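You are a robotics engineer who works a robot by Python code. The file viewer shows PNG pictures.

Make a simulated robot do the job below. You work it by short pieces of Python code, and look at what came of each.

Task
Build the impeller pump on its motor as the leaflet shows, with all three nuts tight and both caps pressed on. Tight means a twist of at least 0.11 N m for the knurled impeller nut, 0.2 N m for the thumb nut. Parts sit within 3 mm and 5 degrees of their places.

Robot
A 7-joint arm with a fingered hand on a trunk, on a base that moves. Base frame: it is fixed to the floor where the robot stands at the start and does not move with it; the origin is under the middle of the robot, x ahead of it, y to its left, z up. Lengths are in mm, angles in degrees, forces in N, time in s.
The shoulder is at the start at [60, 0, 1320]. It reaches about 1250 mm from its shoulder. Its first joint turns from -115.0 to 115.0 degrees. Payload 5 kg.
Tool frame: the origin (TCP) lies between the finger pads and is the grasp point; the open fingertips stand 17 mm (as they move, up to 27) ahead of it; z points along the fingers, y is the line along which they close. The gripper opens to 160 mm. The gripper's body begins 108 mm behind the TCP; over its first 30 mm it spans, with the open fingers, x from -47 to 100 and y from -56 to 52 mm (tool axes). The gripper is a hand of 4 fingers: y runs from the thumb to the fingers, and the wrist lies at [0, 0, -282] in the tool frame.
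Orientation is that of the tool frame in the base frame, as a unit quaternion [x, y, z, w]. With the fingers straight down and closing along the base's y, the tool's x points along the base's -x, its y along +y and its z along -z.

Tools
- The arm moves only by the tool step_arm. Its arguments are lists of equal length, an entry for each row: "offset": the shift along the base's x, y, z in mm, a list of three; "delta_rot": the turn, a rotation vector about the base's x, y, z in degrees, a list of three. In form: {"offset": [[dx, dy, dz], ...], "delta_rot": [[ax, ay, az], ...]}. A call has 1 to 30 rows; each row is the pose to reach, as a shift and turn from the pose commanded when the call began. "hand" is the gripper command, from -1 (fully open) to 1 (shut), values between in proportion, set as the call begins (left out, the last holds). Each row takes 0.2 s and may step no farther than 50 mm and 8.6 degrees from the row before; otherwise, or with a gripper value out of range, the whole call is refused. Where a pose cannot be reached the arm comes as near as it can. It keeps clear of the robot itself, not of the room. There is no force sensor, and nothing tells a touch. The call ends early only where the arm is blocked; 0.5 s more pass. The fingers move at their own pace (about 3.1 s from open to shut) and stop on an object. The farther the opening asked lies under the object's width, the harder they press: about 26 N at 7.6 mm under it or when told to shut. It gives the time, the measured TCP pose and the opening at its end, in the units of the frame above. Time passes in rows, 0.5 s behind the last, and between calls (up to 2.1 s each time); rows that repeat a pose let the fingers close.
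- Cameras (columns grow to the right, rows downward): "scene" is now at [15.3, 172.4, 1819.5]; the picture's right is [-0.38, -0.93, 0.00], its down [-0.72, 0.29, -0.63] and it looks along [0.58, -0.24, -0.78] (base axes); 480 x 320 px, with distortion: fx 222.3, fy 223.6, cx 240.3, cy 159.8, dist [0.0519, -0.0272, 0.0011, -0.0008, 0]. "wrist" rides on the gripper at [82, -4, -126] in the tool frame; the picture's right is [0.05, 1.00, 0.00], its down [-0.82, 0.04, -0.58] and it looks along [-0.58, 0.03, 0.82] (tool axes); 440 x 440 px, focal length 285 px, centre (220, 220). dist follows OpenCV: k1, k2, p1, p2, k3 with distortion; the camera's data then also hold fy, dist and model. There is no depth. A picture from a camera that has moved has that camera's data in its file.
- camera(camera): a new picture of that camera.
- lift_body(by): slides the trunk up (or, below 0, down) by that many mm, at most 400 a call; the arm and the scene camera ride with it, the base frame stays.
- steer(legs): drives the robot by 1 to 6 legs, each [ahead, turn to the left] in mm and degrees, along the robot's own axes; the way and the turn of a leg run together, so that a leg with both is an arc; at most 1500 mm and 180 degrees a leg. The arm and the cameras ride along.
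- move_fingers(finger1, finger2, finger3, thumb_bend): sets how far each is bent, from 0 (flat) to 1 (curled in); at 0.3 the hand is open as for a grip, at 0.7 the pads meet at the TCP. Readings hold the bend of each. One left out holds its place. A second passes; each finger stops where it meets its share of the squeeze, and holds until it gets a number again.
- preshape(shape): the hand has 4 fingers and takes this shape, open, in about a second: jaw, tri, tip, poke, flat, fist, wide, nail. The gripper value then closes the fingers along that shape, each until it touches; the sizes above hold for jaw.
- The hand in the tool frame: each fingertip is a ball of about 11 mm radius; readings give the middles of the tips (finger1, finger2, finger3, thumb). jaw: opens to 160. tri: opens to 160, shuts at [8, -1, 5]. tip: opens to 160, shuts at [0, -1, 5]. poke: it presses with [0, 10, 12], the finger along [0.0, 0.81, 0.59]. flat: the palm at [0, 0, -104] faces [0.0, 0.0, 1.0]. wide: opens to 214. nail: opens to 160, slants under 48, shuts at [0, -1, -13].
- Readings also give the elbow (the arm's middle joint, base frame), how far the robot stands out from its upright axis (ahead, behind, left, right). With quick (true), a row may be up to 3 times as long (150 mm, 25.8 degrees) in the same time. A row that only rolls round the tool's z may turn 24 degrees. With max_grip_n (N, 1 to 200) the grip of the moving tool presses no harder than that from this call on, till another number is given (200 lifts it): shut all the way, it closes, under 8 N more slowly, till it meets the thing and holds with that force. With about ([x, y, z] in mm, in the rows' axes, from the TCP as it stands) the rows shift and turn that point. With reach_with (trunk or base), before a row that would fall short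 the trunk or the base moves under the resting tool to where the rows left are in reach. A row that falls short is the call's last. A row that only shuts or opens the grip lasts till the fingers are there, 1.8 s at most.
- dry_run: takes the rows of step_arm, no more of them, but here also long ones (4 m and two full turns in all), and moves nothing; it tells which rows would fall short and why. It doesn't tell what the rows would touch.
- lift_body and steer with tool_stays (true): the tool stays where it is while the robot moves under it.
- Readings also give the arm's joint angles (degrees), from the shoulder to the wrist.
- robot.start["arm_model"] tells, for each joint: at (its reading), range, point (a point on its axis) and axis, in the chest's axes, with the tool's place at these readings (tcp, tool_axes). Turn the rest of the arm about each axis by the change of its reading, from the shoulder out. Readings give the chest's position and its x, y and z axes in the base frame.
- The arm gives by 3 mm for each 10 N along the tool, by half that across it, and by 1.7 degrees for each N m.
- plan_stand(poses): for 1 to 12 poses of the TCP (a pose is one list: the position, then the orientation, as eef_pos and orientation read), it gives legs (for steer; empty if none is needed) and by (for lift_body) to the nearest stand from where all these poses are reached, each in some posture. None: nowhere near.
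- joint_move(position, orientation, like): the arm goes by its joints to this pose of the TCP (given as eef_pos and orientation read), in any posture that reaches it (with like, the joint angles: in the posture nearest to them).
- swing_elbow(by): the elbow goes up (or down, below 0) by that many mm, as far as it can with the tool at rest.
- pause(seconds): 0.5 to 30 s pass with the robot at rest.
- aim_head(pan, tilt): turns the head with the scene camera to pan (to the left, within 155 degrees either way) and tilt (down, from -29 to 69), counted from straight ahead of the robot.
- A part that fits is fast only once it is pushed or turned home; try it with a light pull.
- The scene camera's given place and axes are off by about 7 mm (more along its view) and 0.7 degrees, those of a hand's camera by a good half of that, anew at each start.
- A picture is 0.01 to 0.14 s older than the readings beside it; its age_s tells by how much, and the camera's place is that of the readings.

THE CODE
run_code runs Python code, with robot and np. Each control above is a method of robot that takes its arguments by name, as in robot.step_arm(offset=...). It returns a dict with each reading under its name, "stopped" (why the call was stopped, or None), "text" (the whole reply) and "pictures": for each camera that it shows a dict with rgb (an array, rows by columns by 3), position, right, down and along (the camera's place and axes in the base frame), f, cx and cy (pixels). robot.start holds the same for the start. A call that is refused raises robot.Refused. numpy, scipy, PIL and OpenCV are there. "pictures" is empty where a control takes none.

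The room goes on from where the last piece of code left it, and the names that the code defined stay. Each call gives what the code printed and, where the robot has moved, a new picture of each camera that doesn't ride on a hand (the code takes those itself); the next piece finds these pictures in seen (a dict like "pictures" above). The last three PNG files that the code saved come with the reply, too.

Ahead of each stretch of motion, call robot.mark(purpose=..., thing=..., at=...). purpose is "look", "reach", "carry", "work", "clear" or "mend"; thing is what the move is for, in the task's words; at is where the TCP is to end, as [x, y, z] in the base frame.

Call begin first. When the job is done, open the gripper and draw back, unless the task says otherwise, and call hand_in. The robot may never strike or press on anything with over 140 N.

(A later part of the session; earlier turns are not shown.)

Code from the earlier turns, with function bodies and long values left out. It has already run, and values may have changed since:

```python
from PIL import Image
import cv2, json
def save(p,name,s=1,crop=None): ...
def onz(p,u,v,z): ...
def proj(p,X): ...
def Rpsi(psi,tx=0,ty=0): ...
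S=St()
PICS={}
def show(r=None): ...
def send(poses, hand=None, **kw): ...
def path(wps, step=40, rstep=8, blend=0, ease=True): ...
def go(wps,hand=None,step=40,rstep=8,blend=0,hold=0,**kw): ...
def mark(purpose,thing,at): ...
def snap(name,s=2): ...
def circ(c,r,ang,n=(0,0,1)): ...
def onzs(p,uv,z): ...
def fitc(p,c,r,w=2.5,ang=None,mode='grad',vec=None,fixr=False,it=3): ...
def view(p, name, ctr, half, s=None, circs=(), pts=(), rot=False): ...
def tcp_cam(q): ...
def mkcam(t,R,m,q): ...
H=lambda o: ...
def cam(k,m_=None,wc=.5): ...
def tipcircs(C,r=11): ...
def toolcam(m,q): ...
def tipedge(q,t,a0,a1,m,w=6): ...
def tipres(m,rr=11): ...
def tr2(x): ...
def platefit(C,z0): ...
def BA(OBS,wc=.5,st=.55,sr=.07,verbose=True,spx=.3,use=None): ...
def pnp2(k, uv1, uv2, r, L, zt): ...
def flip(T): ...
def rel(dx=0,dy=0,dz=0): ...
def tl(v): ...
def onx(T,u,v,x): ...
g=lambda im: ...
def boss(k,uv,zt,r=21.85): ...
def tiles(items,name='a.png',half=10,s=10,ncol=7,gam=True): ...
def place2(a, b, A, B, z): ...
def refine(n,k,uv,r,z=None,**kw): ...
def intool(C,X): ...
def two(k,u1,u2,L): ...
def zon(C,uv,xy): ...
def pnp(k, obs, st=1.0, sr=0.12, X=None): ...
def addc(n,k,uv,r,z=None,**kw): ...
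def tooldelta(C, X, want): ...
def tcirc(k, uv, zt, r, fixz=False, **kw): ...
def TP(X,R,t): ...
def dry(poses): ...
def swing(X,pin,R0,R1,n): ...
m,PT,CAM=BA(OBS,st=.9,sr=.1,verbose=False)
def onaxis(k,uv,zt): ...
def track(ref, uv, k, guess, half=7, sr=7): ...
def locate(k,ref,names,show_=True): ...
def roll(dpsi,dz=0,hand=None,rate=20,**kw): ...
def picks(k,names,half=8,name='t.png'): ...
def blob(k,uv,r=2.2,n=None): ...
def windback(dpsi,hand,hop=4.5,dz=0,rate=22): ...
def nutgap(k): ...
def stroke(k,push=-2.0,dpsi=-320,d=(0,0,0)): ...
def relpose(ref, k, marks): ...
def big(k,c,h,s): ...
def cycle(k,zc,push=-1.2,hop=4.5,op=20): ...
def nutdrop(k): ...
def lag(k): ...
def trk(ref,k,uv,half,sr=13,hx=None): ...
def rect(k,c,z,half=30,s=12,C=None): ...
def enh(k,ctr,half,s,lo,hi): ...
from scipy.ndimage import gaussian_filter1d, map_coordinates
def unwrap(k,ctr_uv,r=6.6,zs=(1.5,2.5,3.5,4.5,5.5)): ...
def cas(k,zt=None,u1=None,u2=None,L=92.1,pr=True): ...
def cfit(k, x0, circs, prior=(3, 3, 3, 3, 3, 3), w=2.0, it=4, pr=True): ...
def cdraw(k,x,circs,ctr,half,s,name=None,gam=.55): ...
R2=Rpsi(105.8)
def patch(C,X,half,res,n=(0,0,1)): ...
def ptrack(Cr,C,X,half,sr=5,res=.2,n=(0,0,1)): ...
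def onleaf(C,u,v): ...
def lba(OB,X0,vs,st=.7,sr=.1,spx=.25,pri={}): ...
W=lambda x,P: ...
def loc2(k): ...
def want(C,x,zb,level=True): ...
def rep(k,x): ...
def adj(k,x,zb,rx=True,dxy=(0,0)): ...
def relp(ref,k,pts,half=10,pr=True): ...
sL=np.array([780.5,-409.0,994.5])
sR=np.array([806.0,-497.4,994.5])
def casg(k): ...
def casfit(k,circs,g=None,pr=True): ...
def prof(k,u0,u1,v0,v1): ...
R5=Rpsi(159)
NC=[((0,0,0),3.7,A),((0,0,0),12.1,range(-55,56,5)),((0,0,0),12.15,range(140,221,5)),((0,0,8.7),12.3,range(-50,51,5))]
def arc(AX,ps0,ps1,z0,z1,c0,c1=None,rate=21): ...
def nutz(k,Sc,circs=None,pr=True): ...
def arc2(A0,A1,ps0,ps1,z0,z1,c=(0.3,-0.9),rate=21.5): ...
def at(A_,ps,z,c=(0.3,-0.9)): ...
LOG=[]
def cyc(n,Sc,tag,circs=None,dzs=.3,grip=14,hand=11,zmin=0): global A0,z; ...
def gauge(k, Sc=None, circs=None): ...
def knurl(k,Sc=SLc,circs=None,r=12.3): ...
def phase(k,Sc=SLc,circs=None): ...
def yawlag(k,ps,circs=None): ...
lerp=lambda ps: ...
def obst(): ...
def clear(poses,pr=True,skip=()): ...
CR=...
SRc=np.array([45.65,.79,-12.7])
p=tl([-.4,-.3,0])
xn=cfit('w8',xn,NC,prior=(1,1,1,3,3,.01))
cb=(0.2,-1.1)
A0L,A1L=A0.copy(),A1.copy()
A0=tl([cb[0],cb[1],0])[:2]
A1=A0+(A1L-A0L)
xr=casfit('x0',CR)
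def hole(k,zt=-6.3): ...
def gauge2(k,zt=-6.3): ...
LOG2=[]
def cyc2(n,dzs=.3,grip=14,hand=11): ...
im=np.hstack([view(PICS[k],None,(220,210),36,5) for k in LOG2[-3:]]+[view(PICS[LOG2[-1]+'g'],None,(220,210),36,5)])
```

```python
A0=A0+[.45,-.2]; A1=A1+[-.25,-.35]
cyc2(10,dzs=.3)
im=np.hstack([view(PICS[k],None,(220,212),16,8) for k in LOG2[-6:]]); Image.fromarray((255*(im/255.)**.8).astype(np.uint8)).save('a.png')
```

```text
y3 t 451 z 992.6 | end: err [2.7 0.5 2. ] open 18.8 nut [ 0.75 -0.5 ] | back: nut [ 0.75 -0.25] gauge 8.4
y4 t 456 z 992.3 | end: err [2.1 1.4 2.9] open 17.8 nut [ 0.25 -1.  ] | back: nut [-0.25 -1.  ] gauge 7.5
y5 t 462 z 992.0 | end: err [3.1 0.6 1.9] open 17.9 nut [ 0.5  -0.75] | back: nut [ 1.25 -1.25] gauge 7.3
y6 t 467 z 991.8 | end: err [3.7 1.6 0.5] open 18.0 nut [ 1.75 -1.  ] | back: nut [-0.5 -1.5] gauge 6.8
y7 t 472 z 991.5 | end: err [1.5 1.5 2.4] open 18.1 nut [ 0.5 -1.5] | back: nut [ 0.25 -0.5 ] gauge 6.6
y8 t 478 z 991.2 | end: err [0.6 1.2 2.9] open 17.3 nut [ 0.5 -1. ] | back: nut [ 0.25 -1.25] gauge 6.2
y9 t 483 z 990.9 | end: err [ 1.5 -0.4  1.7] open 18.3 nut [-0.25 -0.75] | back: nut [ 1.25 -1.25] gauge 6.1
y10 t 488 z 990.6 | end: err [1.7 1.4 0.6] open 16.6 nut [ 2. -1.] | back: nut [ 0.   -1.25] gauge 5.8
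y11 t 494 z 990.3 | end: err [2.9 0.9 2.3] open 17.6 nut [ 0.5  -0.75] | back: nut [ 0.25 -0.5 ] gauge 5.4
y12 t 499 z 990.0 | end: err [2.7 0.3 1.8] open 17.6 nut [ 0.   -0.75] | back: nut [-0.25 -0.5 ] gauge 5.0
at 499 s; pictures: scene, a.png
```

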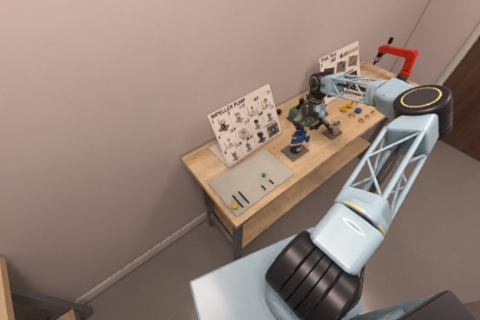

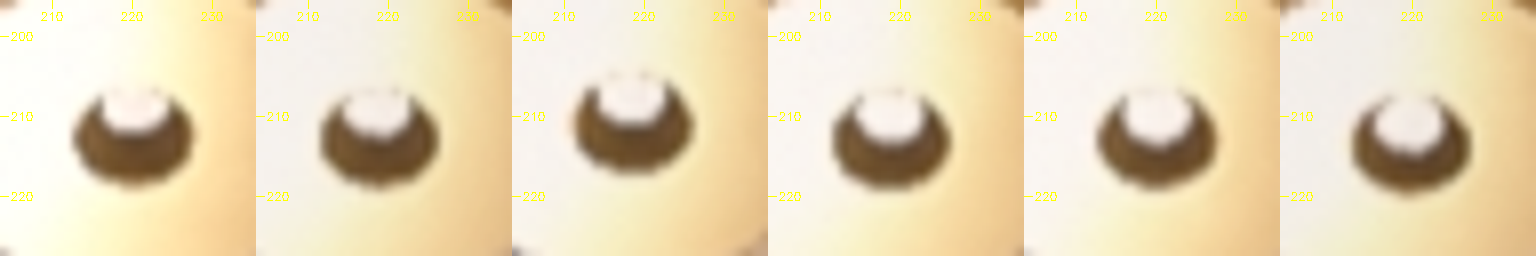

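```python
cyc2(1,dzs=.2)
z=S.cp[2]
send([(S.cp.copy(),S.cR)]+arc2(A0,A1,159,53,z,z-.2),hand=H(11),max_grip_n=14); show(); snap('z0g',0); print(hole('z0g'))
send([(S.cp.copy(),S.cR)]+arc2(A1,lerp(100),53,100,z-.2,z-.2,rate=16)+arc2(lerp(100),A0,100,159,z-.2,981.2,rate=8),hand=H(34),max_grip_n=200); S.psi=159; show()
snap('z0',1); print(hole('z0',-15),gauge2('z0',-15),gauge2('v1',-15))
im=np.hstack([view(PICS[k],None,(220,218),45,7) for k in ('v1','z0')]); Image.fromarray((255*(im/255.)**.7).astype(np.uint8)).save('a.png')
```

```text
y13 t 504 z 989.8 | end: err [0.1 0.  0.7] open 17.9 nut [-1.5 -1. ] | back: nut [ 0.25 -1.  ] gauge 4.7
t 506.9 pos [803.7, -498.1, 991.8] psi 52.8 z-axis [ 0.  0. -1.] err [ 0.3 -1.1  2.2] open 17.7 nail stop None
   tips [[29.5, 103.5, 0.7], [-0.3, 18.0, -12.8], [-29.2, 103.8, 0.8], [0.0, -22.2, -14.1]] bend [0.2, 0.72, 0.2, 0.56] j [63.5, 66.1, 45.6, 76.5, 129.9, -57.9, 28.5]
[-2.   -0.75 -6.3 ]
t 511.2 pos [804.6, -497.9, 982.0] psi 158.9 z-axis [-0.  0. -1.] err [ 1.3 -0.1  0.8] open 34.3 nail stop None
   tips [[29.6, 124.4, -15.4], [-0.1, 26.6, -12.3], [-30.1, 125.1, -14.6], [-0.3, -30.3, -14.7]] bend [0.02, 0.67, 0.01, 0.51] j [69.1, 74.4, 60.1, 75.9, 114.6, -66.6, -71.5]
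[  0.25  -1.   -15.  ] 4.9 4.9
at 511 s; pictures: scene, w_z0.png, a.png
```

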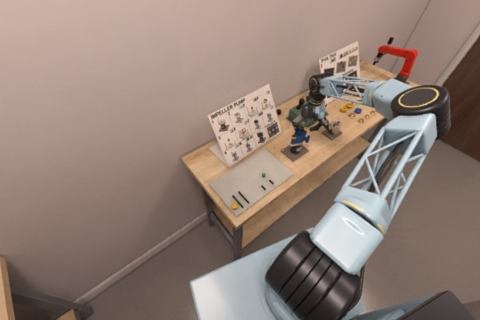

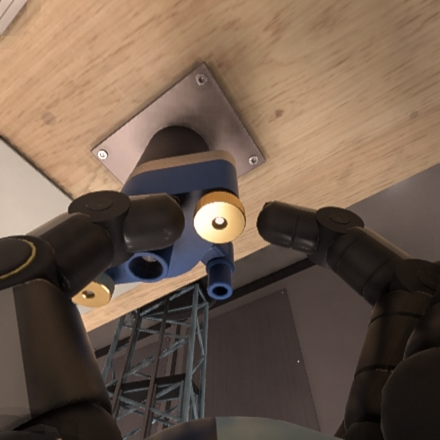

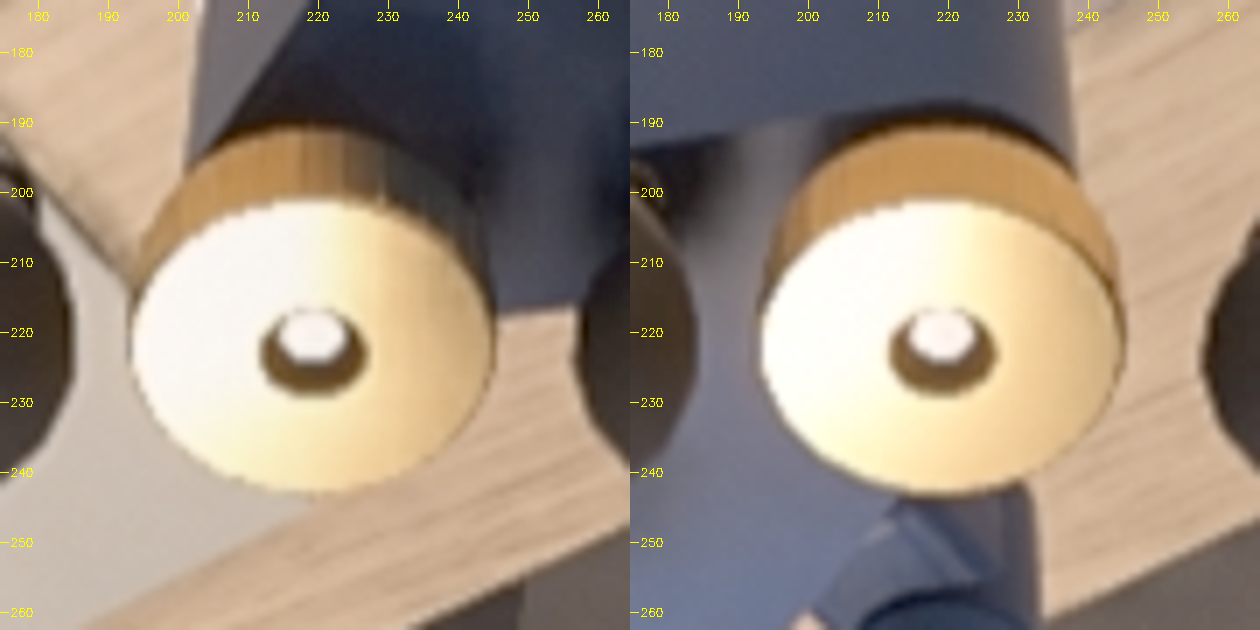

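```python
send([(S.cp.copy(),S.cR)],hand=1,max_grip_n=200); show(); snap('z1',0)
send(arc2(lerp(159),lerp(127),159,127,S.cp[2],S.cp[2]-.3,rate=11)); S.psi=127; show()
snap('z2',0); print(hole('z1',-15.7),hole('z2',-15.7))
im=np.hstack([view(PICS[k],None,(220,218),36,9) for k in ('z1','z2')]); Image.fromarray((255*(im/255.)**.8).astype(np.uint8)).save('a.png')
def knurl2(k,zt,r=12.3):
    T=toolcam(m,PICS[k]); a=np.asarray(PICS[k]['rgb']).astype(float).mean(2)
    x=cfit(k,[*hole(k,zt),0,0,0],NC[1:],prior=(.5,.5,.02,.02,.02,.01),pr=False)
    an=np.radians(np.arange(-60,60.1,.5)); rows=[]
    for zz in np.arange(.5,7.6,.5):
        u=proj(T,x[:3]+np.stack([r*np.cos(an),r*np.sin(an),zz+0*an],1)); rows.append(map_coordinates(a,[u[:,1],u[:,0]],order=3))
    R_=np.array(rows); return R_-gaussian_filter1d(R_,12,axis=1)
def kshow(ks,zt=-15.7):
    o=[]
    for k in ks: o+=[np.repeat(np.clip(128+30*knurl2(k,zt),0,255),8,0),np.zeros((6,241))]
    Image.fromarray(np.repeat(np.vstack(o),5,1).astype(np.uint8)).save('b.png')
kshow(['z0','z1','z2'])
```

```text
t 512.7 pos [804.3, -497.8, 981.0] psi 158.9 z-axis [-0.  0. -1.] err [ 1.  -0.  -0.2] open 18.7 nail stop None
   tips [[30.0, 112.1, -4.3], [0.3, 17.9, -12.4], [-30.1, 112.2, -5.1], [-0.4, -23.1, -14.6]] bend [0.12, 0.72, 0.13, 0.55] j [69.1, 74.4, 60.0, 75.9, 114.5, -66.5, -71.5]
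t 514.0 pos [803.3, -497.1, 981.8] psi 127.3 z-axis [ 0.  0. -1.] err [0.3 0.5 0.9] open 18.1 nail stop None
   tips [[30.4, 99.1, 2.9], [0.3, 17.9, -12.4], [-29.9, 98.2, 4.2], [-0.4, -23.1, -14.6]] bend [0.23, 0.72, 0.24, 0.55] j [68.0, 72.2, 56.4, 76.5, 118.1, -63.7, -40.8]
[  0.    -1.25 -15.7 ] [  1.5  -1.  -15.7]
at 514 s; pictures: scene, a.png, b.png
```

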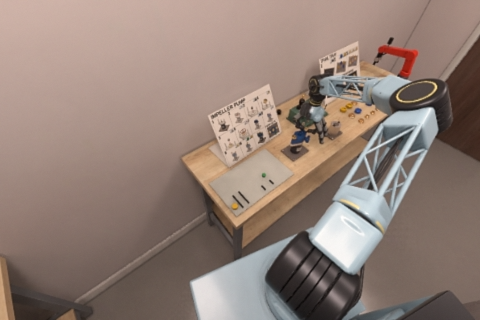

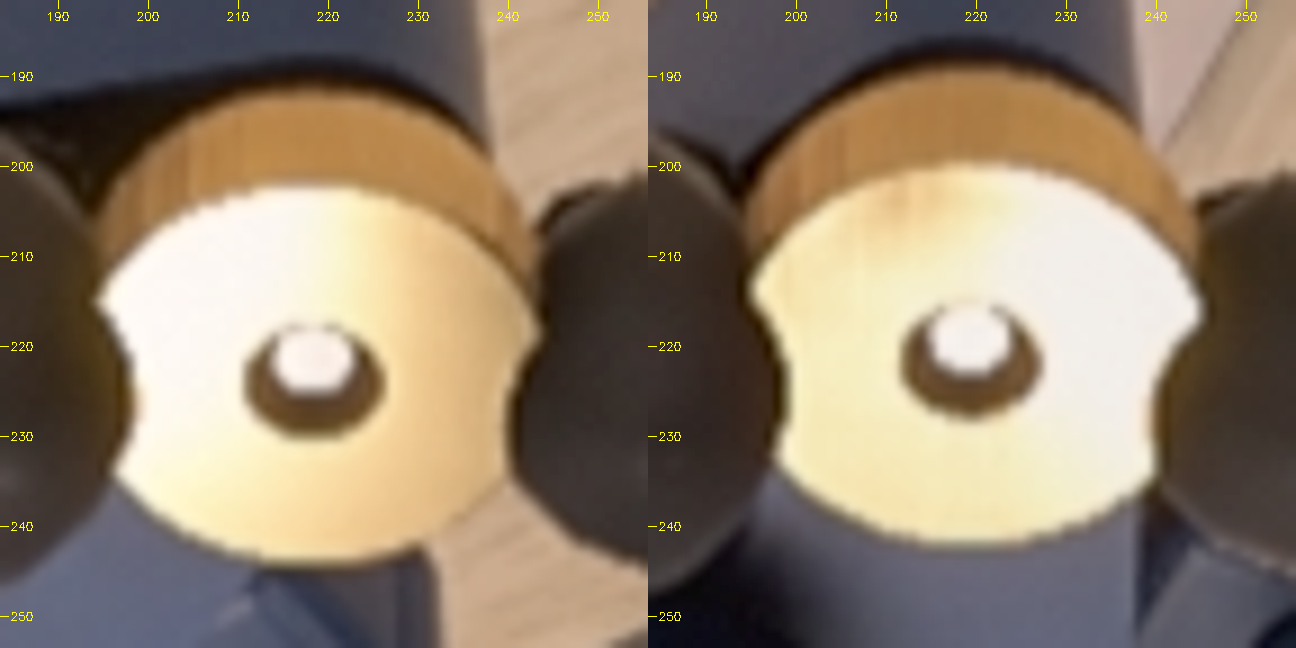

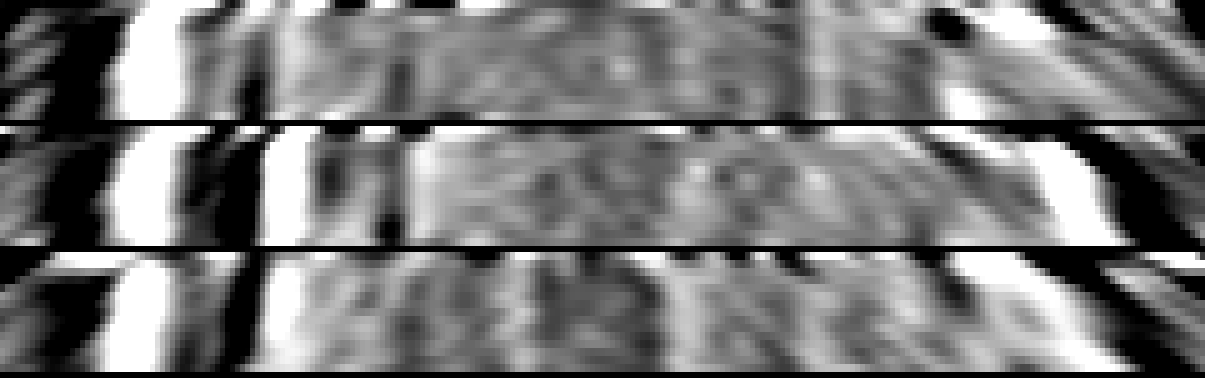

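```python
send(arc2(lerp(127),lerp(96),127,96,S.cp[2],S.cp[2],rate=11)); S.psi=96; show()
snap('z3',0); print(hole('z3',-15.7))
im=np.hstack([view(PICS[k],None,(220,218),36,9) for k in ('z2','z3')]); Image.fromarray((255*(im/255.)**.8).astype(np.uint8)).save('a.png')
kshow(['z1','z2','z3'])
```

```text
t 515.1 pos [805.2, -496.9, 981.4] psi 96.2 z-axis [ 0.01  0.   -1.  ] err [2.2 0.4 0.5] open 17.8 nail stop None
   tips [[30.4, 99.1, 2.9], [0.3, 17.9, -12.4], [-29.9, 98.2, 4.2], [-0.4, -23.1, -14.6]] bend [0.23, 0.72, 0.24, 0.55] j [66.0, 69.4, 51.4, 76.5, 123.2, -60.7, -11.7]
[  0.    -1.25 -15.7 ]
at 515 s; pictures: scene, a.png, b.png
```

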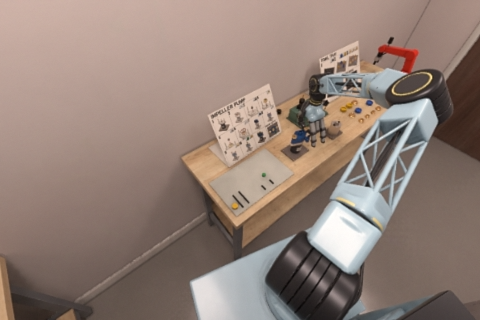

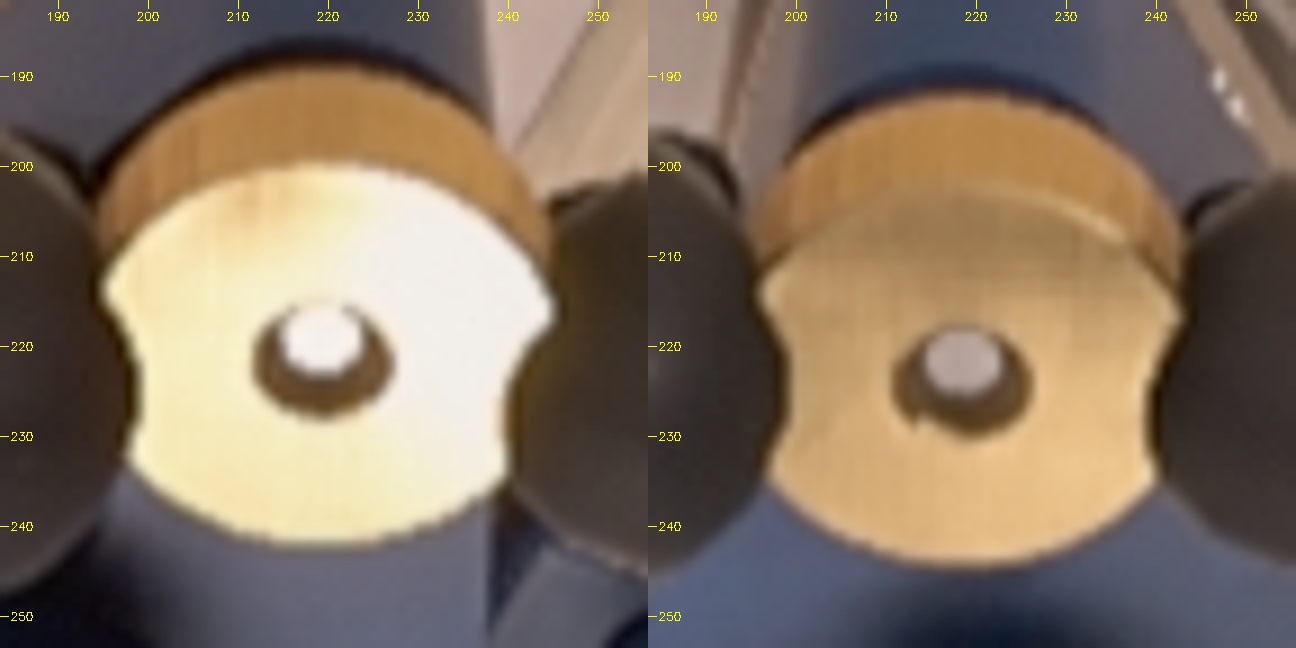

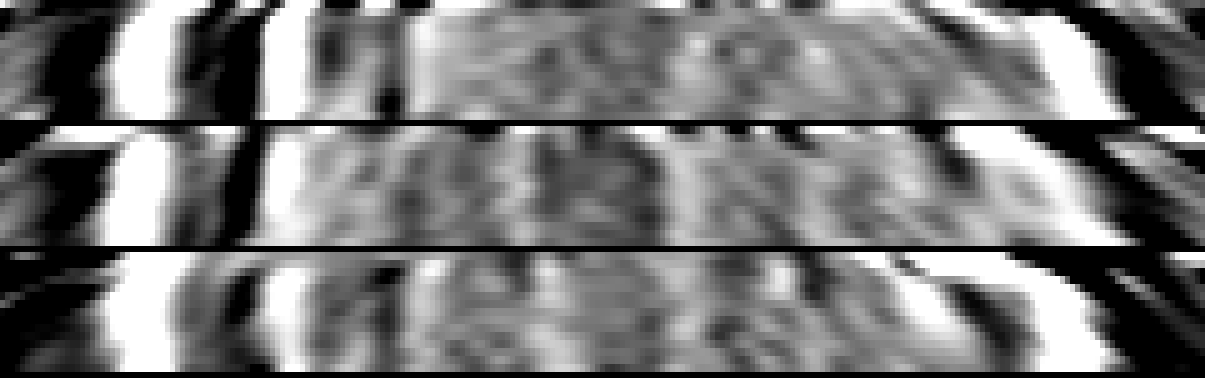

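```python
zc=S.cp[2]
send([(S.cp.copy(),S.cR)]+arc2(lerp(96),A0,96,159,zc,zc,rate=18),hand=H(34),max_grip_n=200); show(); snap('z4',0); print(hole('z4',-15.2),gauge2('z4',-15))
send([(S.cp.copy(),S.cR)],hand=1,max_grip_n=200); snap('z5',0)
send(arc2(lerp(159),lerp(127),159,127,zc,zc,rate=11)); S.psi=127; show()
snap('z6',0); print(hole('z5',-15.7),hole('z6',-15.7))
im=np.hstack([view(PICS[k],None,(220,218),36,9) for k in ('z5','z6')]); Image.fromarray((255*(im/255.)**.8).astype(np.uint8)).save('a.png')
kshow(['z4','z5','z6'])
```

```text
t 517.8 pos [803.1, -497.2, 981.4] psi 159.1 z-axis [ 0.  0. -1.] err [-0.2  0.6  0.5] open 34.3 nail stop None
   tips [[30.2, 124.4, -14.8], [0.1, 28.4, -10.5], [-29.8, 123.8, -15.5], [0.4, -29.8, -14.2]] bend [0.01, 0.66, 0.02, 0.52] j [69.1, 73.9, 59.6, 76.3, 115.0, -66.0, -71.7]
[  1.   -0.5 -15.2] 4.8
t 521.3 pos [802.2, -494.5, 982.3] psi 127.4 z-axis [ 0. -0. -1.] err [-0.8  3.1  1.4] open 16.8 nail stop None
   tips [[30.1, 95.4, 5.7], [-0.1, 17.9, -11.7], [-30.2, 93.3, 4.7], [-0.8, -23.2, -13.6]] bend [0.26, 0.72, 0.27, 0.55] j [67.8, 71.6, 55.8, 76.8, 118.6, -63.5, -40.9]
[  0.75  -1.   -15.7 ] [  3.75  -1.   -15.7 ]
at 521 s; pictures: scene, a.png, b.png
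```

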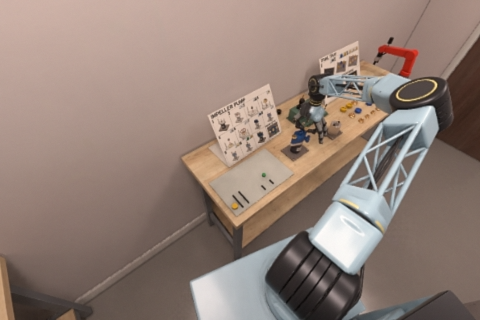

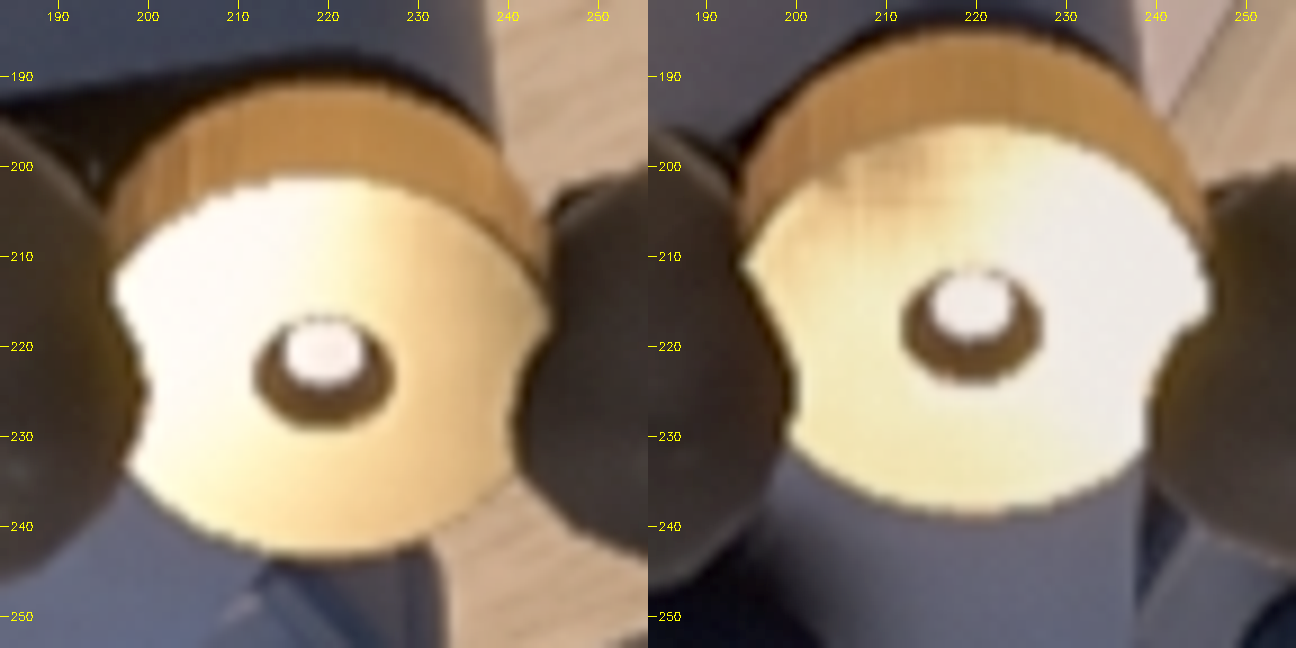

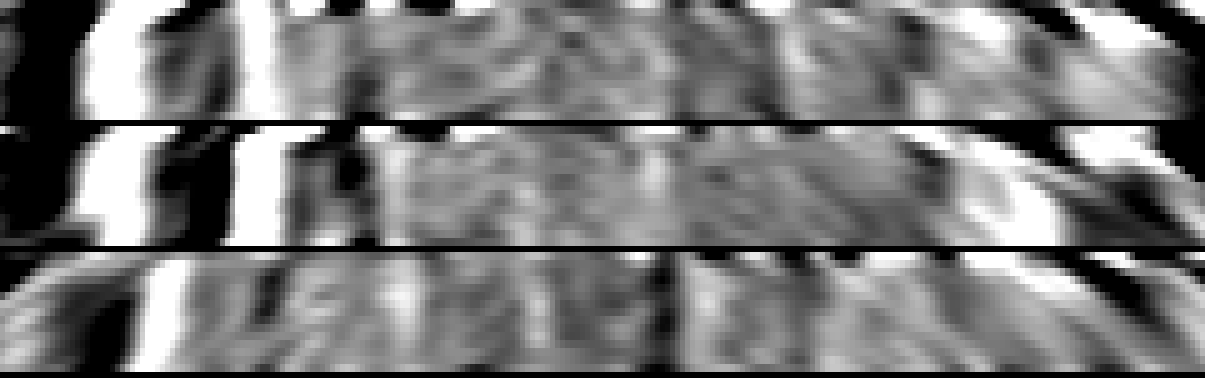

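```python
send([(S.cp.copy(),S.cR)],hand=H(29),max_grip_n=200); snap('z7',0); h=hole('z7',-15.3); print(h)
p=tl([(h[0]-0)*.9,(h[1]+.9)*.9,0]); Az=(p+S.cR.apply([0.3,-.9,0]))[:2]
send([(p,S.cR),(p,S.cR)],hand=1,max_grip_n=200); show(); snap('z8',0)
send(arc2(Az,Az+lerp(107.7)-lerp(127),127,107.7,zc,zc,rate=8)); S.psi=107.7; show()
snap('z9',0); print(hole('z8',-15.7),hole('z9',-15.7))
im=np.hstack([view(PICS[k],None,(220,218),36,9) for k in ('z8','z9')]); Image.fromarray((255*(im/255.)**.8).astype(np.uint8)).save('a.png')
kshow(['z6','z7','z8','z9'])
```

```text
[  0.   -1.5 -15.3]
t 524.7 pos [804.1, -498.0, 982.0] psi 126.9 z-axis [-0.  0. -1.] err [ 0.7 -0.7  1.1] open 18.4 nail stop None
   tips [[30.5, 106.2, -1.1], [-0.4, 18.2, -12.5], [-30.7, 108.6, -1.7], [1.0, -23.2, -13.4]] bend [0.18, 0.72, 0.15, 0.55] j [67.6, 71.8, 55.8, 76.3, 118.8, -63.6, -40.7]
t 525.9 pos [804.5, -496.8, 981.6] psi 108.1 z-axis [-0. -0. -1.] err [1.1 0.3 0.7] open 18.2 nail stop None
   tips [[29.8, 94.9, 4.2], [-0.4, 18.2, -12.5], [-30.1, 96.6, 4.1], [1.0, -23.2, -13.4]] bend [0.27, 0.72, 0.25, 0.55] j [66.6, 70.5, 53.3, 76.3, 121.1, -62.2, -22.8]
[  0.5  -1.  -15.7] [  0.25  -1.   -15.7 ]
at 526 s; pictures: scene, a.png, b.png
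```

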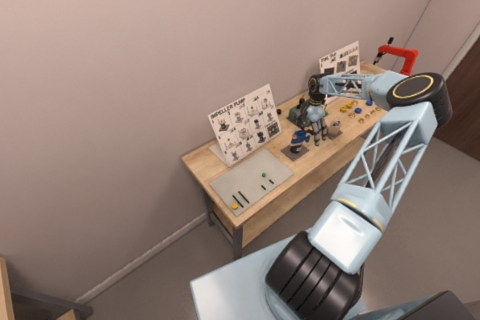

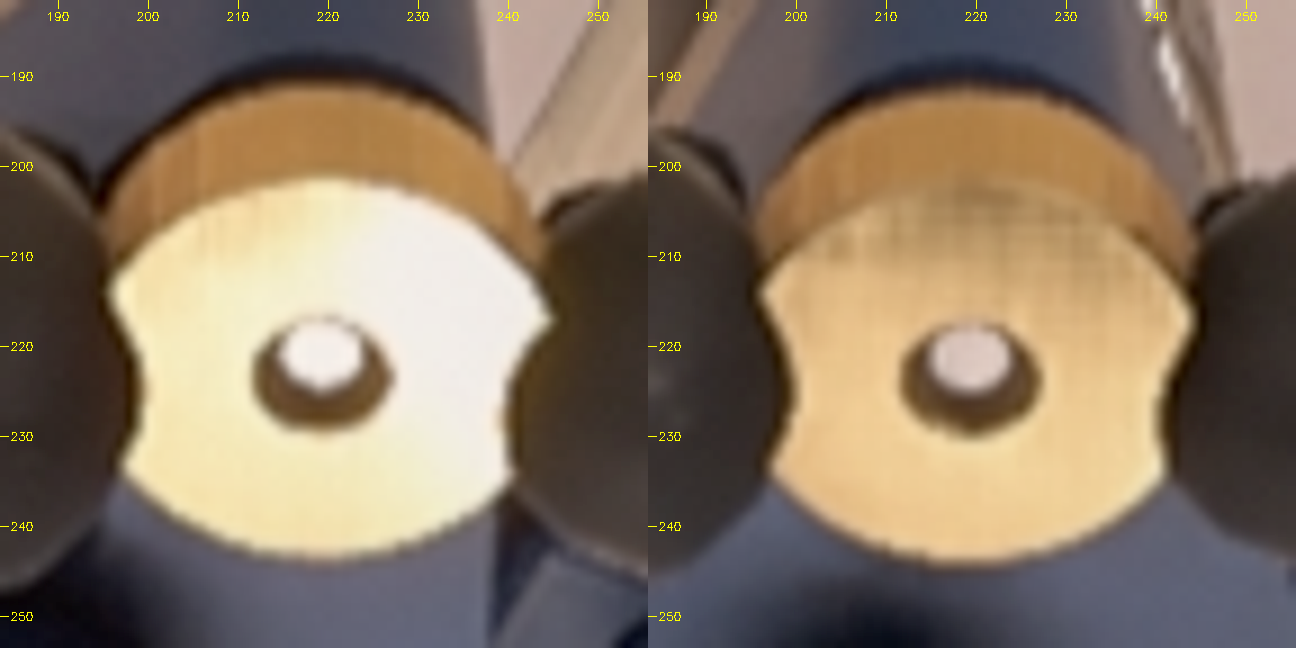

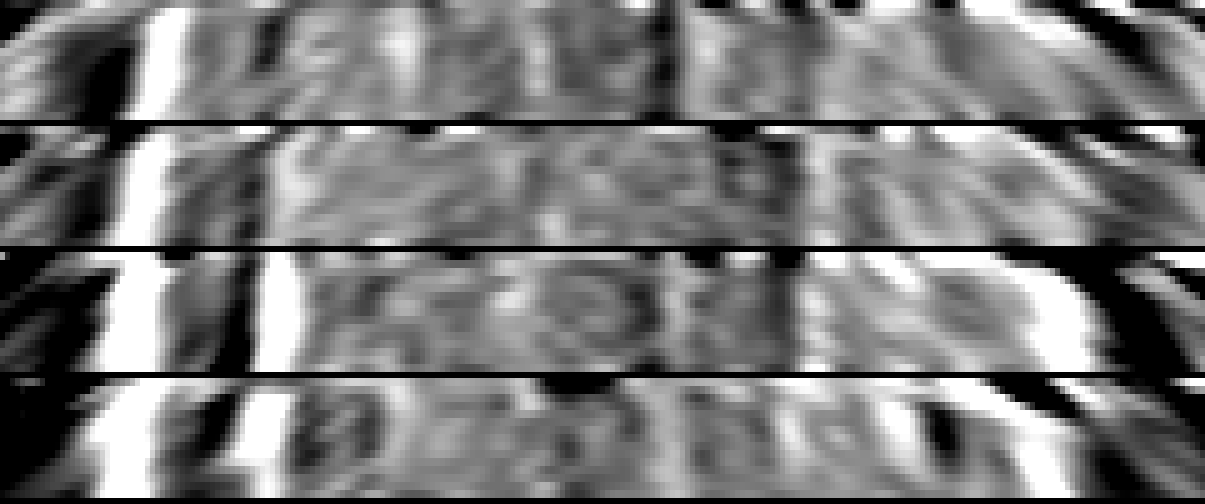

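```python
Az=tl([0.3,-.9,0])[:2]
send(arc2(Az,Az,107.7,102.2,zc,zc,rate=6)); S.psi=102.2; show(); snap('z10',0)
send(arc2(Az,Az,102.2,96.7,zc,zc,rate=6)); S.psi=96.7; show(); snap('z11',0)
print(hole('z10',-15.7),hole('z11',-15.7))
kshow(['z8','z9','z10','z11'])
im=np.hstack([view(PICS[k],None,(220,218),30,8) for k in ('z9','z10','z11')]); Image.fromarray(np.clip((im.astype(float)-70)*1.7,0,255).astype(np.uint8)).save('a.png')
```

```text
t 526.6 pos [804.1, -495.2, 981.5] psi 102.3 z-axis [-0.    0.01 -1.  ] err [0.7 1.8 0.6] open 17.9 nail stop None
   tips [[29.8, 94.9, 4.2], [-0.4, 18.2, -12.5], [-30.1, 96.6, 4.1], [1.0, -23.2, -13.4]] bend [0.27, 0.72, 0.25, 0.55] j [66.4, 70.2, 52.6, 76.4, 122.1, -61.7, -17.5]
t 527.2 pos [804.5, -493.4, 980.6] psi 97.3 z-axis [-0. -0. -1.] err [ 1.1  3.5 -0.3] open 17.9 nail stop None
   tips [[29.8, 94.9, 4.2], [-0.4, 18.2, -12.5], [-30.1, 96.6, 4.1], [0.2, -23.0, -15.1]] bend [0.27, 0.72, 0.25, 0.55] j [65.9, 69.7, 51.8, 76.6, 122.7, -61.2, -12.3]
[  2.5  -1.  -15.7] [  2.75  -0.75 -15.7 ]
at 527 s; pictures: scene, b.png, a.png
```

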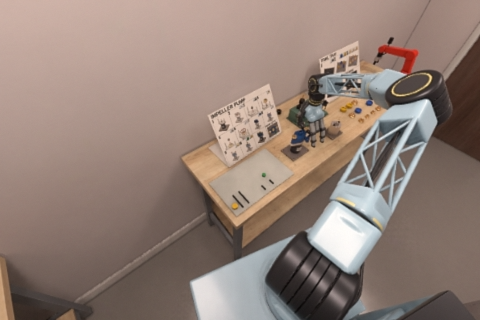

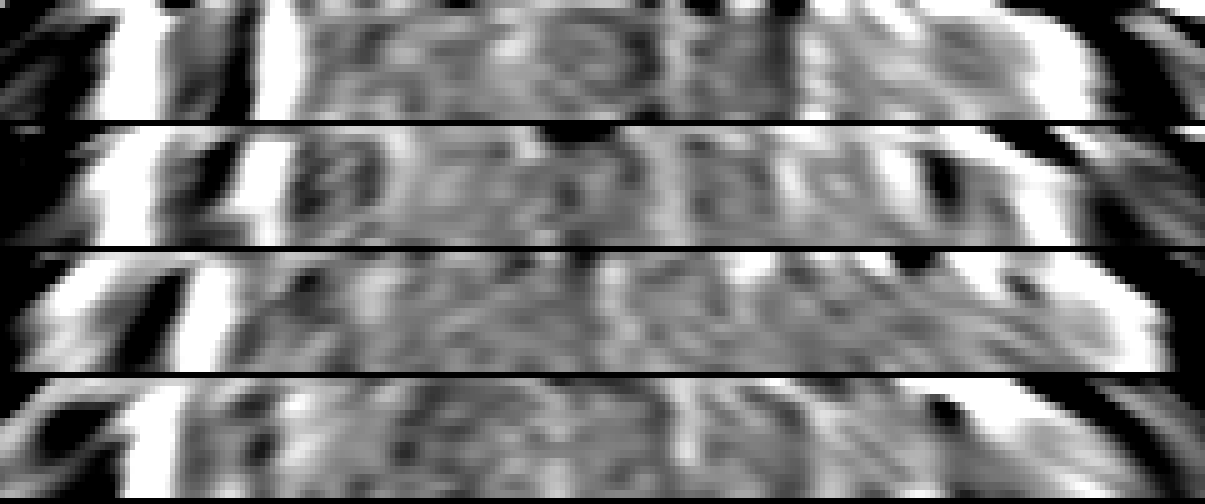

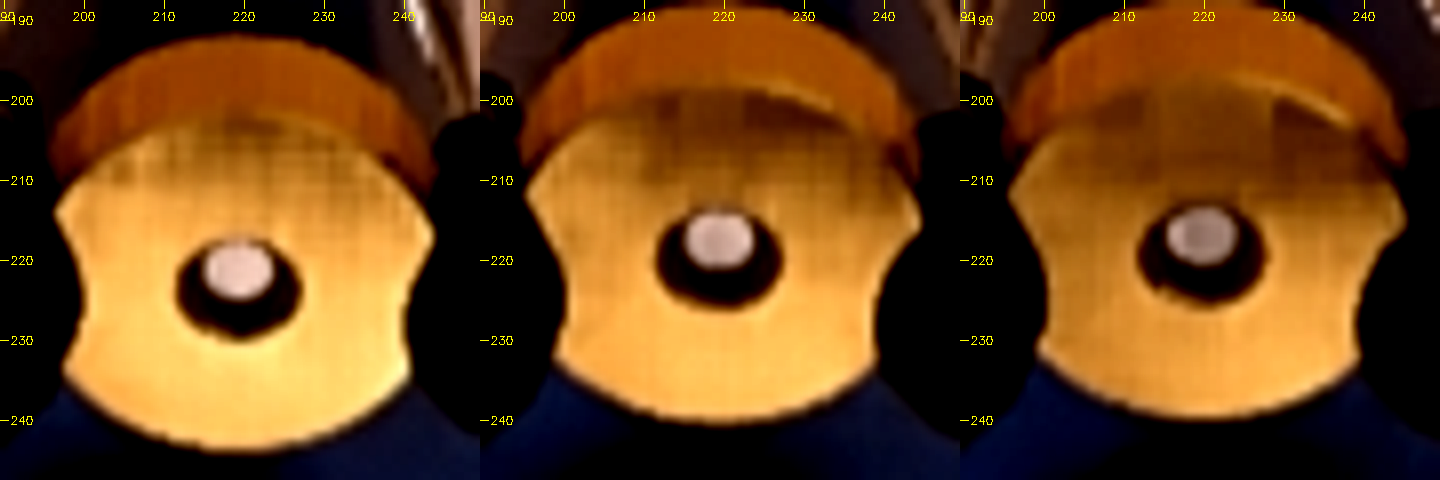

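```python
A0R,A1R=A0.copy(),A1.copy(); A0,A1=A0L.copy(),A1L.copy()
mark('reach','thumb nut',[sL[0],sL[1],982])
send([(S.cp.copy(),S.cR)],hand=H(34),max_grip_n=200)
q=at(lerp(150),150,981.0); Rq=q[1]
wp=[(rel(dz=32),S.cR),(np.array([q[0][0],q[0][1],1014]),Rq),(q[0]+[0,0,14],Rq),q]
ps=path(wp,20,7,6); print(len(ps))
clear([p for p in ps if p[0][2]>1000],skip=('tips',))
send(ps); S.psi=150; show()
snap('z12',0); print(hole('z12',-15),gauge2('z12',-15))
im=np.hstack([view(PICS[k],None,(220,218),45,7) for k in ('v1','z12')]); Image.fromarray((255*(im/255.)**.7).astype(np.uint8)).save('a.png')
```

```text
12
least clearance (np.float64(3.7), (0, 43, -23), 1, array([ 803., -497.,  981.]))
t 531.8 pos [779.4, -410.2, 981.7] psi 150.1 z-axis [ 0.01  0.01 -1.  ] err [ 1.4 -1.1  0.7] open 35.5 nail stop None
   tips [[30.4, 123.6, -14.9], [0.2, 28.3, -12.3], [-30.3, 125.5, -14.7], [-0.6, -30.0, -14.0]] bend [0.02, 0.66, 0.02, 0.51] j [70.1, 69.1, 58.9, 90.5, 114.0, -60.6, -51.8]
[  0.5   -0.75 -15.  ] 5.1
at 532 s; pictures: scene, a.png
```

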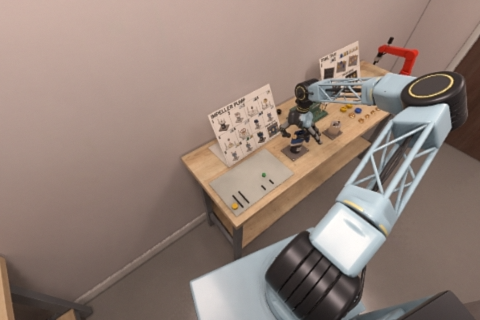

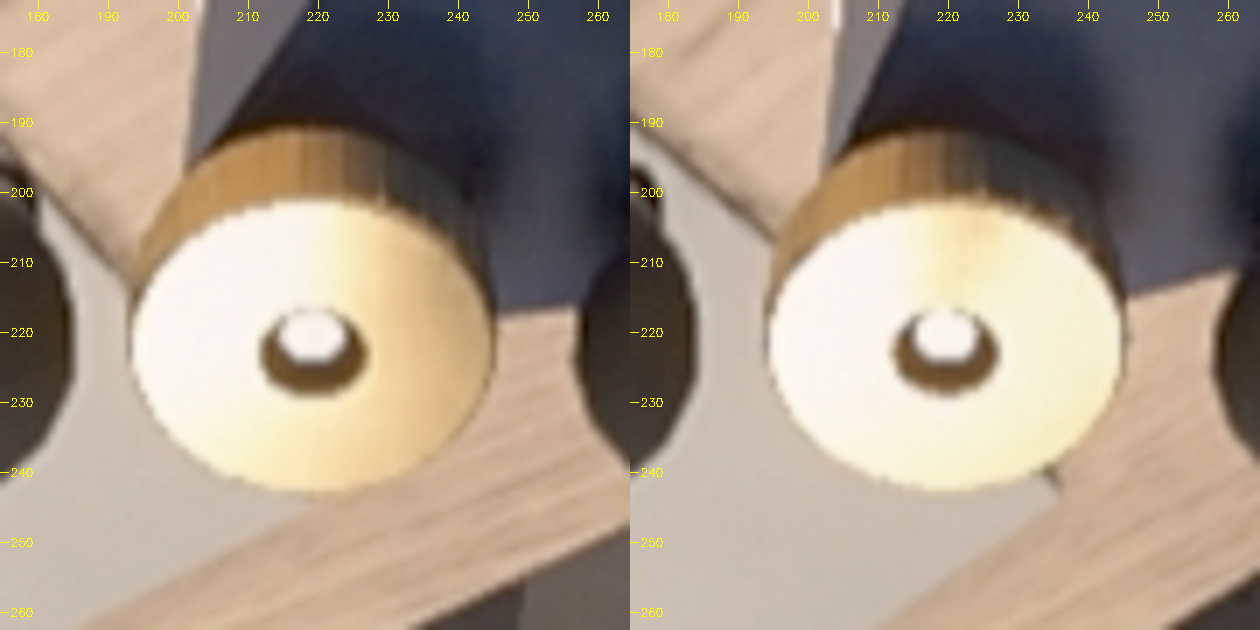

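```python
mark('work','thumb nut',[sL[0],sL[1],982])
zc=S.cp[2]
send([(S.cp.copy(),S.cR)],hand=1,max_grip_n=200); snap('z13',0)
send(arc2(lerp(150),lerp(144),150,144,zc,zc,rate=6)); S.psi=144; show(); snap('z14',0)
print(hole('z13',-15.7),hole('z14',-15.7))
kshow(['z12','z13','z14'])
```

```text
t 534.2 pos [778.8, -409.8, 981.0] psi 144.4 z-axis [ 0.01  0.   -1.  ] err [ 0.8 -0.8  0. ] open 17.9 nail stop None
   tips [[29.8, 95.8, 4.4], [0.4, 17.7, -12.7], [-29.5, 95.1, 4.8], [-0.2, -22.9, -15.3]] bend [0.26, 0.72, 0.26, 0.55] j [69.8, 68.7, 58.1, 90.7, 114.6, -59.9, -46.3]
[  0.25  -1.5  -15.7 ] [  0.75  -1.5  -15.7 ]
at 534 s; pictures: scene, b.png
```

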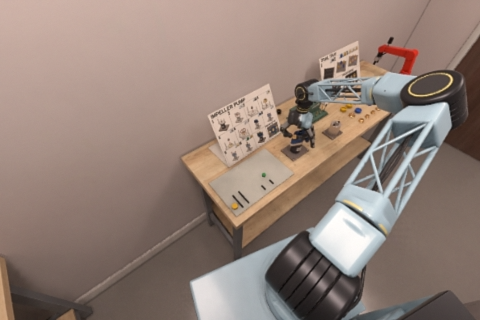

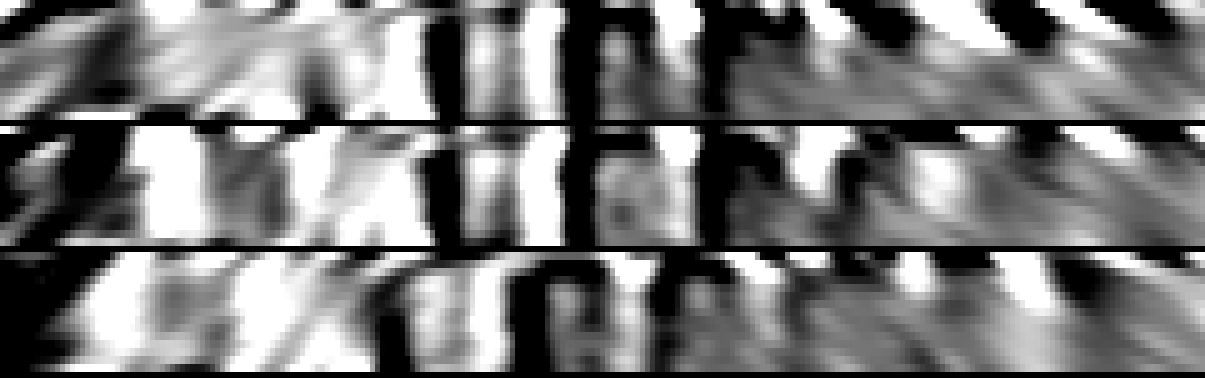

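```python
ims=[]
YC=np.array([586,1,866.]); GC=np.array([698.5,-212.6,864.])
for k,X in [('w2',YC),('w1',YC),('t0',YC),('a4',YC),('s1',GC),('o1',GC),('r1',GC),('i2',GC)]:
    C=cam(k); u=proj(C,X)[0]; d=(np.array(X)-C['position'])@C['along']; hf=int(26*285/d) if X is YC else int(18*285/d); s=max(1,int(round(220/hf)))
    im=view(PICS[k],None,u,hf,s); im=cv2.resize((255*(im/255.)**.7).astype(np.uint8),(420,420)); cv2.putText(im,k,(360,410),0,.7,(0,0,255),2); ims.append(im)
Image.fromarray(np.vstack([np.hstack(ims[:4]),np.hstack(ims[4:])])).save('a.png')
```

```text
at 534 s; pictures: a.png
```

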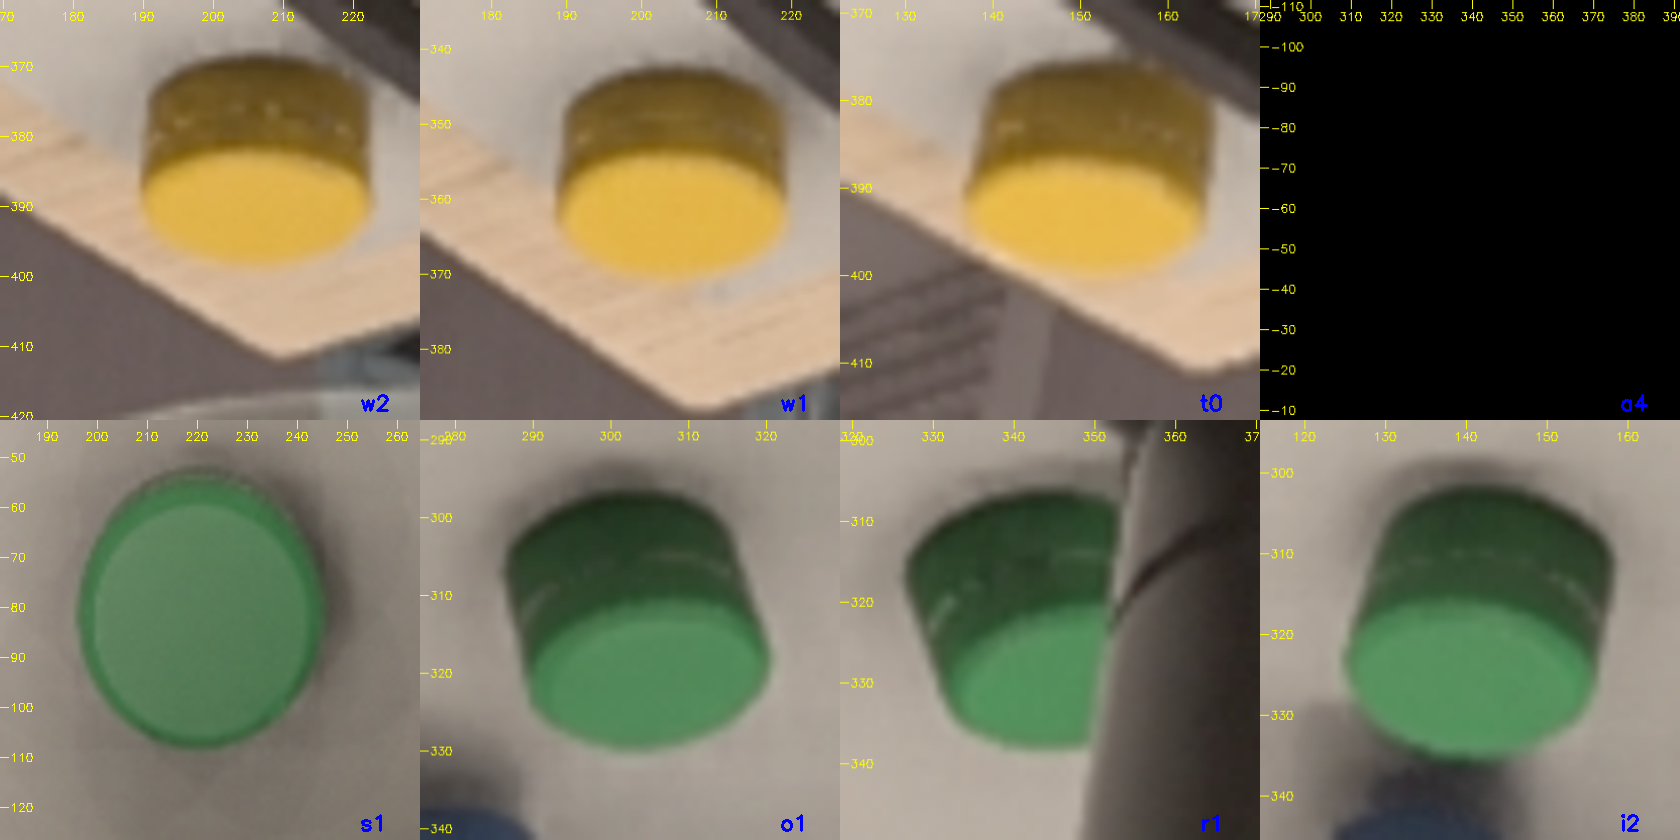

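```python
def rim(k,X,r,half=70):
    # camera-side arc angles (world)
    C=cam(k); a=np.degrees(np.arctan2(*(C['position']-X)[[1,0]])); return C,list(np.arange(a-half,a+half,5)),list(np.arange(a+180-half,a+180+half,5))
for nm,X,r,ks in [('Y',np.array([586,1,856.3]),14.2,['w2','w1','w4','t0','t1']),('G',np.array([698.5,-212.6,856.3]),10.2,['o1','o0','i2','i4','k3'])]:
    for k in ks:
        C,an,af=rim(k,X,r)
        # foot on the mat: darkest edge scan
        best=None; img=np.asarray(C['rgb']).astype(float); G=np.sqrt(sum((cv2.Sobel(cv2.GaussianBlur(img,(0,0),.8),-1,*d)**2).sum(2) for d in[(1,0),(0,1)]))
        f=lambda c,rr,a:(lambda u:np.sqrt(map_coordinates(G,[u[:,1],u[:,0]],order=1)).mean())(proj(C,circ(c,rr,np.radians(a))))
        for dx in np.arange(-7,7,.4):
            for dy in np.arange(-7,7,.4):
                for rr in (r-.4,r,r+.4):
                    v=f(X+[dx,dy,0],rr,an)
                    if best is None or v>best[0]: best=(v,dx,dy,rr)
        c=X+[best[1],best[2],0]; hs=np.arange(8,20,.1); v=[f(c+[0,0,h],best[3]-1.2,af) for h in hs]
        print(nm,k,np.round(c,1),'r',round(best[3],1),'height %.1f'%hs[np.argmax(v)])
C=cam('w1'); print('bar',[np.round(onz(C,*u,863.4),1) for u in [(195,317),(246,359),(233,301),(281,347)]])
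print('mat corner',onz(C,210,375,856.3),'table corner',onz(C,208,388,852.3))
```

```text
Y w2 [590.2  -6.  856.3] r 13.8 height 12.5
Y w1 [588.2  -4.  856.3] r 13.8 height 12.7
Y w4 [587.8  -2.  856.3] r 13.8 height 12.8
Y t0 [587.   -4.  856.3] r 14.6 height 13.9
Y t1 [589.   -3.2 856.3] r 14.6 height 12.2
G o1 [ 697.9 -211.6  856.3] r 10.2 height 12.3
G o0 [ 697.9 -211.2  856.3] r 10.6 height 11.5
G i2 [ 697.9 -212.   856.3] r 10.2 height 12.6
G i4 [ 698.7 -210.8  856.3] r 9.8 height 13.7
G k3 [ 698.7 -212.4  856.3] r 9.8 height 14.0
bar [array([648.3, -18.2, 863.4]), array([573.6, -40.6, 863.4]), array([657.8, -52.8, 863.4]), array([583.4, -75.6, 863.4])]
mat corner [541.85   6.19 856.3 ] table corner [506.66  20.91 852.3 ]
at 534 s; pictures: none, as the robot has not moved
```

```python
YC=np.array([588.2,-3.8,868.8]); GC=np.array([698.3,-211.9,868.6])
mark('clear','thumb nut',[779,-409,1012])
send([(S.cp.copy(),S.cR)],hand=H(38),max_grip_n=200)
wp=[(rel(dz=31),S.cR),(np.array([752,-355,1016]),Rpsi(135)),(np.array([594,-18,915]),R2),(np.array([YC[0]-1,YC[1]+1.2,893]),R2),(np.array([YC[0]-1,YC[1]+1.2,877]),R2)]
dry(wp); ps=path(wp,32,7,10); clear([p for p in ps if p[0][2]>1003 or p[0][1]>-380],skip=('tips',))
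mark('reach','yellow cap',[YC[0],YC[1],855.5])
send(ps); S.psi=105.8; show()
snap('A0'); C=cam('A0'); print(C['tcp'])
im=view(PICS['A0'],None,(220,195),45,10); Image.fromarray((255*(im/255.)**.8).astype(np.uint8)).save('a.png')
```

```text
every row is in reach
fingertips at the last pose, as now bent (base frame): [[477.0, -66.0, 892.0], [559.0, -11.0, 888.0], [462.0, -7.0, 889.0], [619.0, 6.0, 892.0]]
least clearance (np.float64(-2.5), (30, 93, 6), 1, array([ 773., -399., 1000.]))
t 540.1 pos [587.6, -0.3, 877.0] psi 105.7 z-axis [ 0. -0. -1.] err [0.4 2.3 0. ] open 38.6 nail stop None
   tips [[29.9, 124.6, -14.8], [-0.6, 30.1, -10.8], [-30.2, 122.6, -11.5], [1.1, -32.2, -14.1]] bend [0.02, 0.65, 0.03, 0.5] j [42.1, 62.4, 44.5, 135.3, 78.7, -39.4, 71.1]
[587.31  -0.89 876.95]
at 540 s; pictures: scene, w_A0.png, a.png
```

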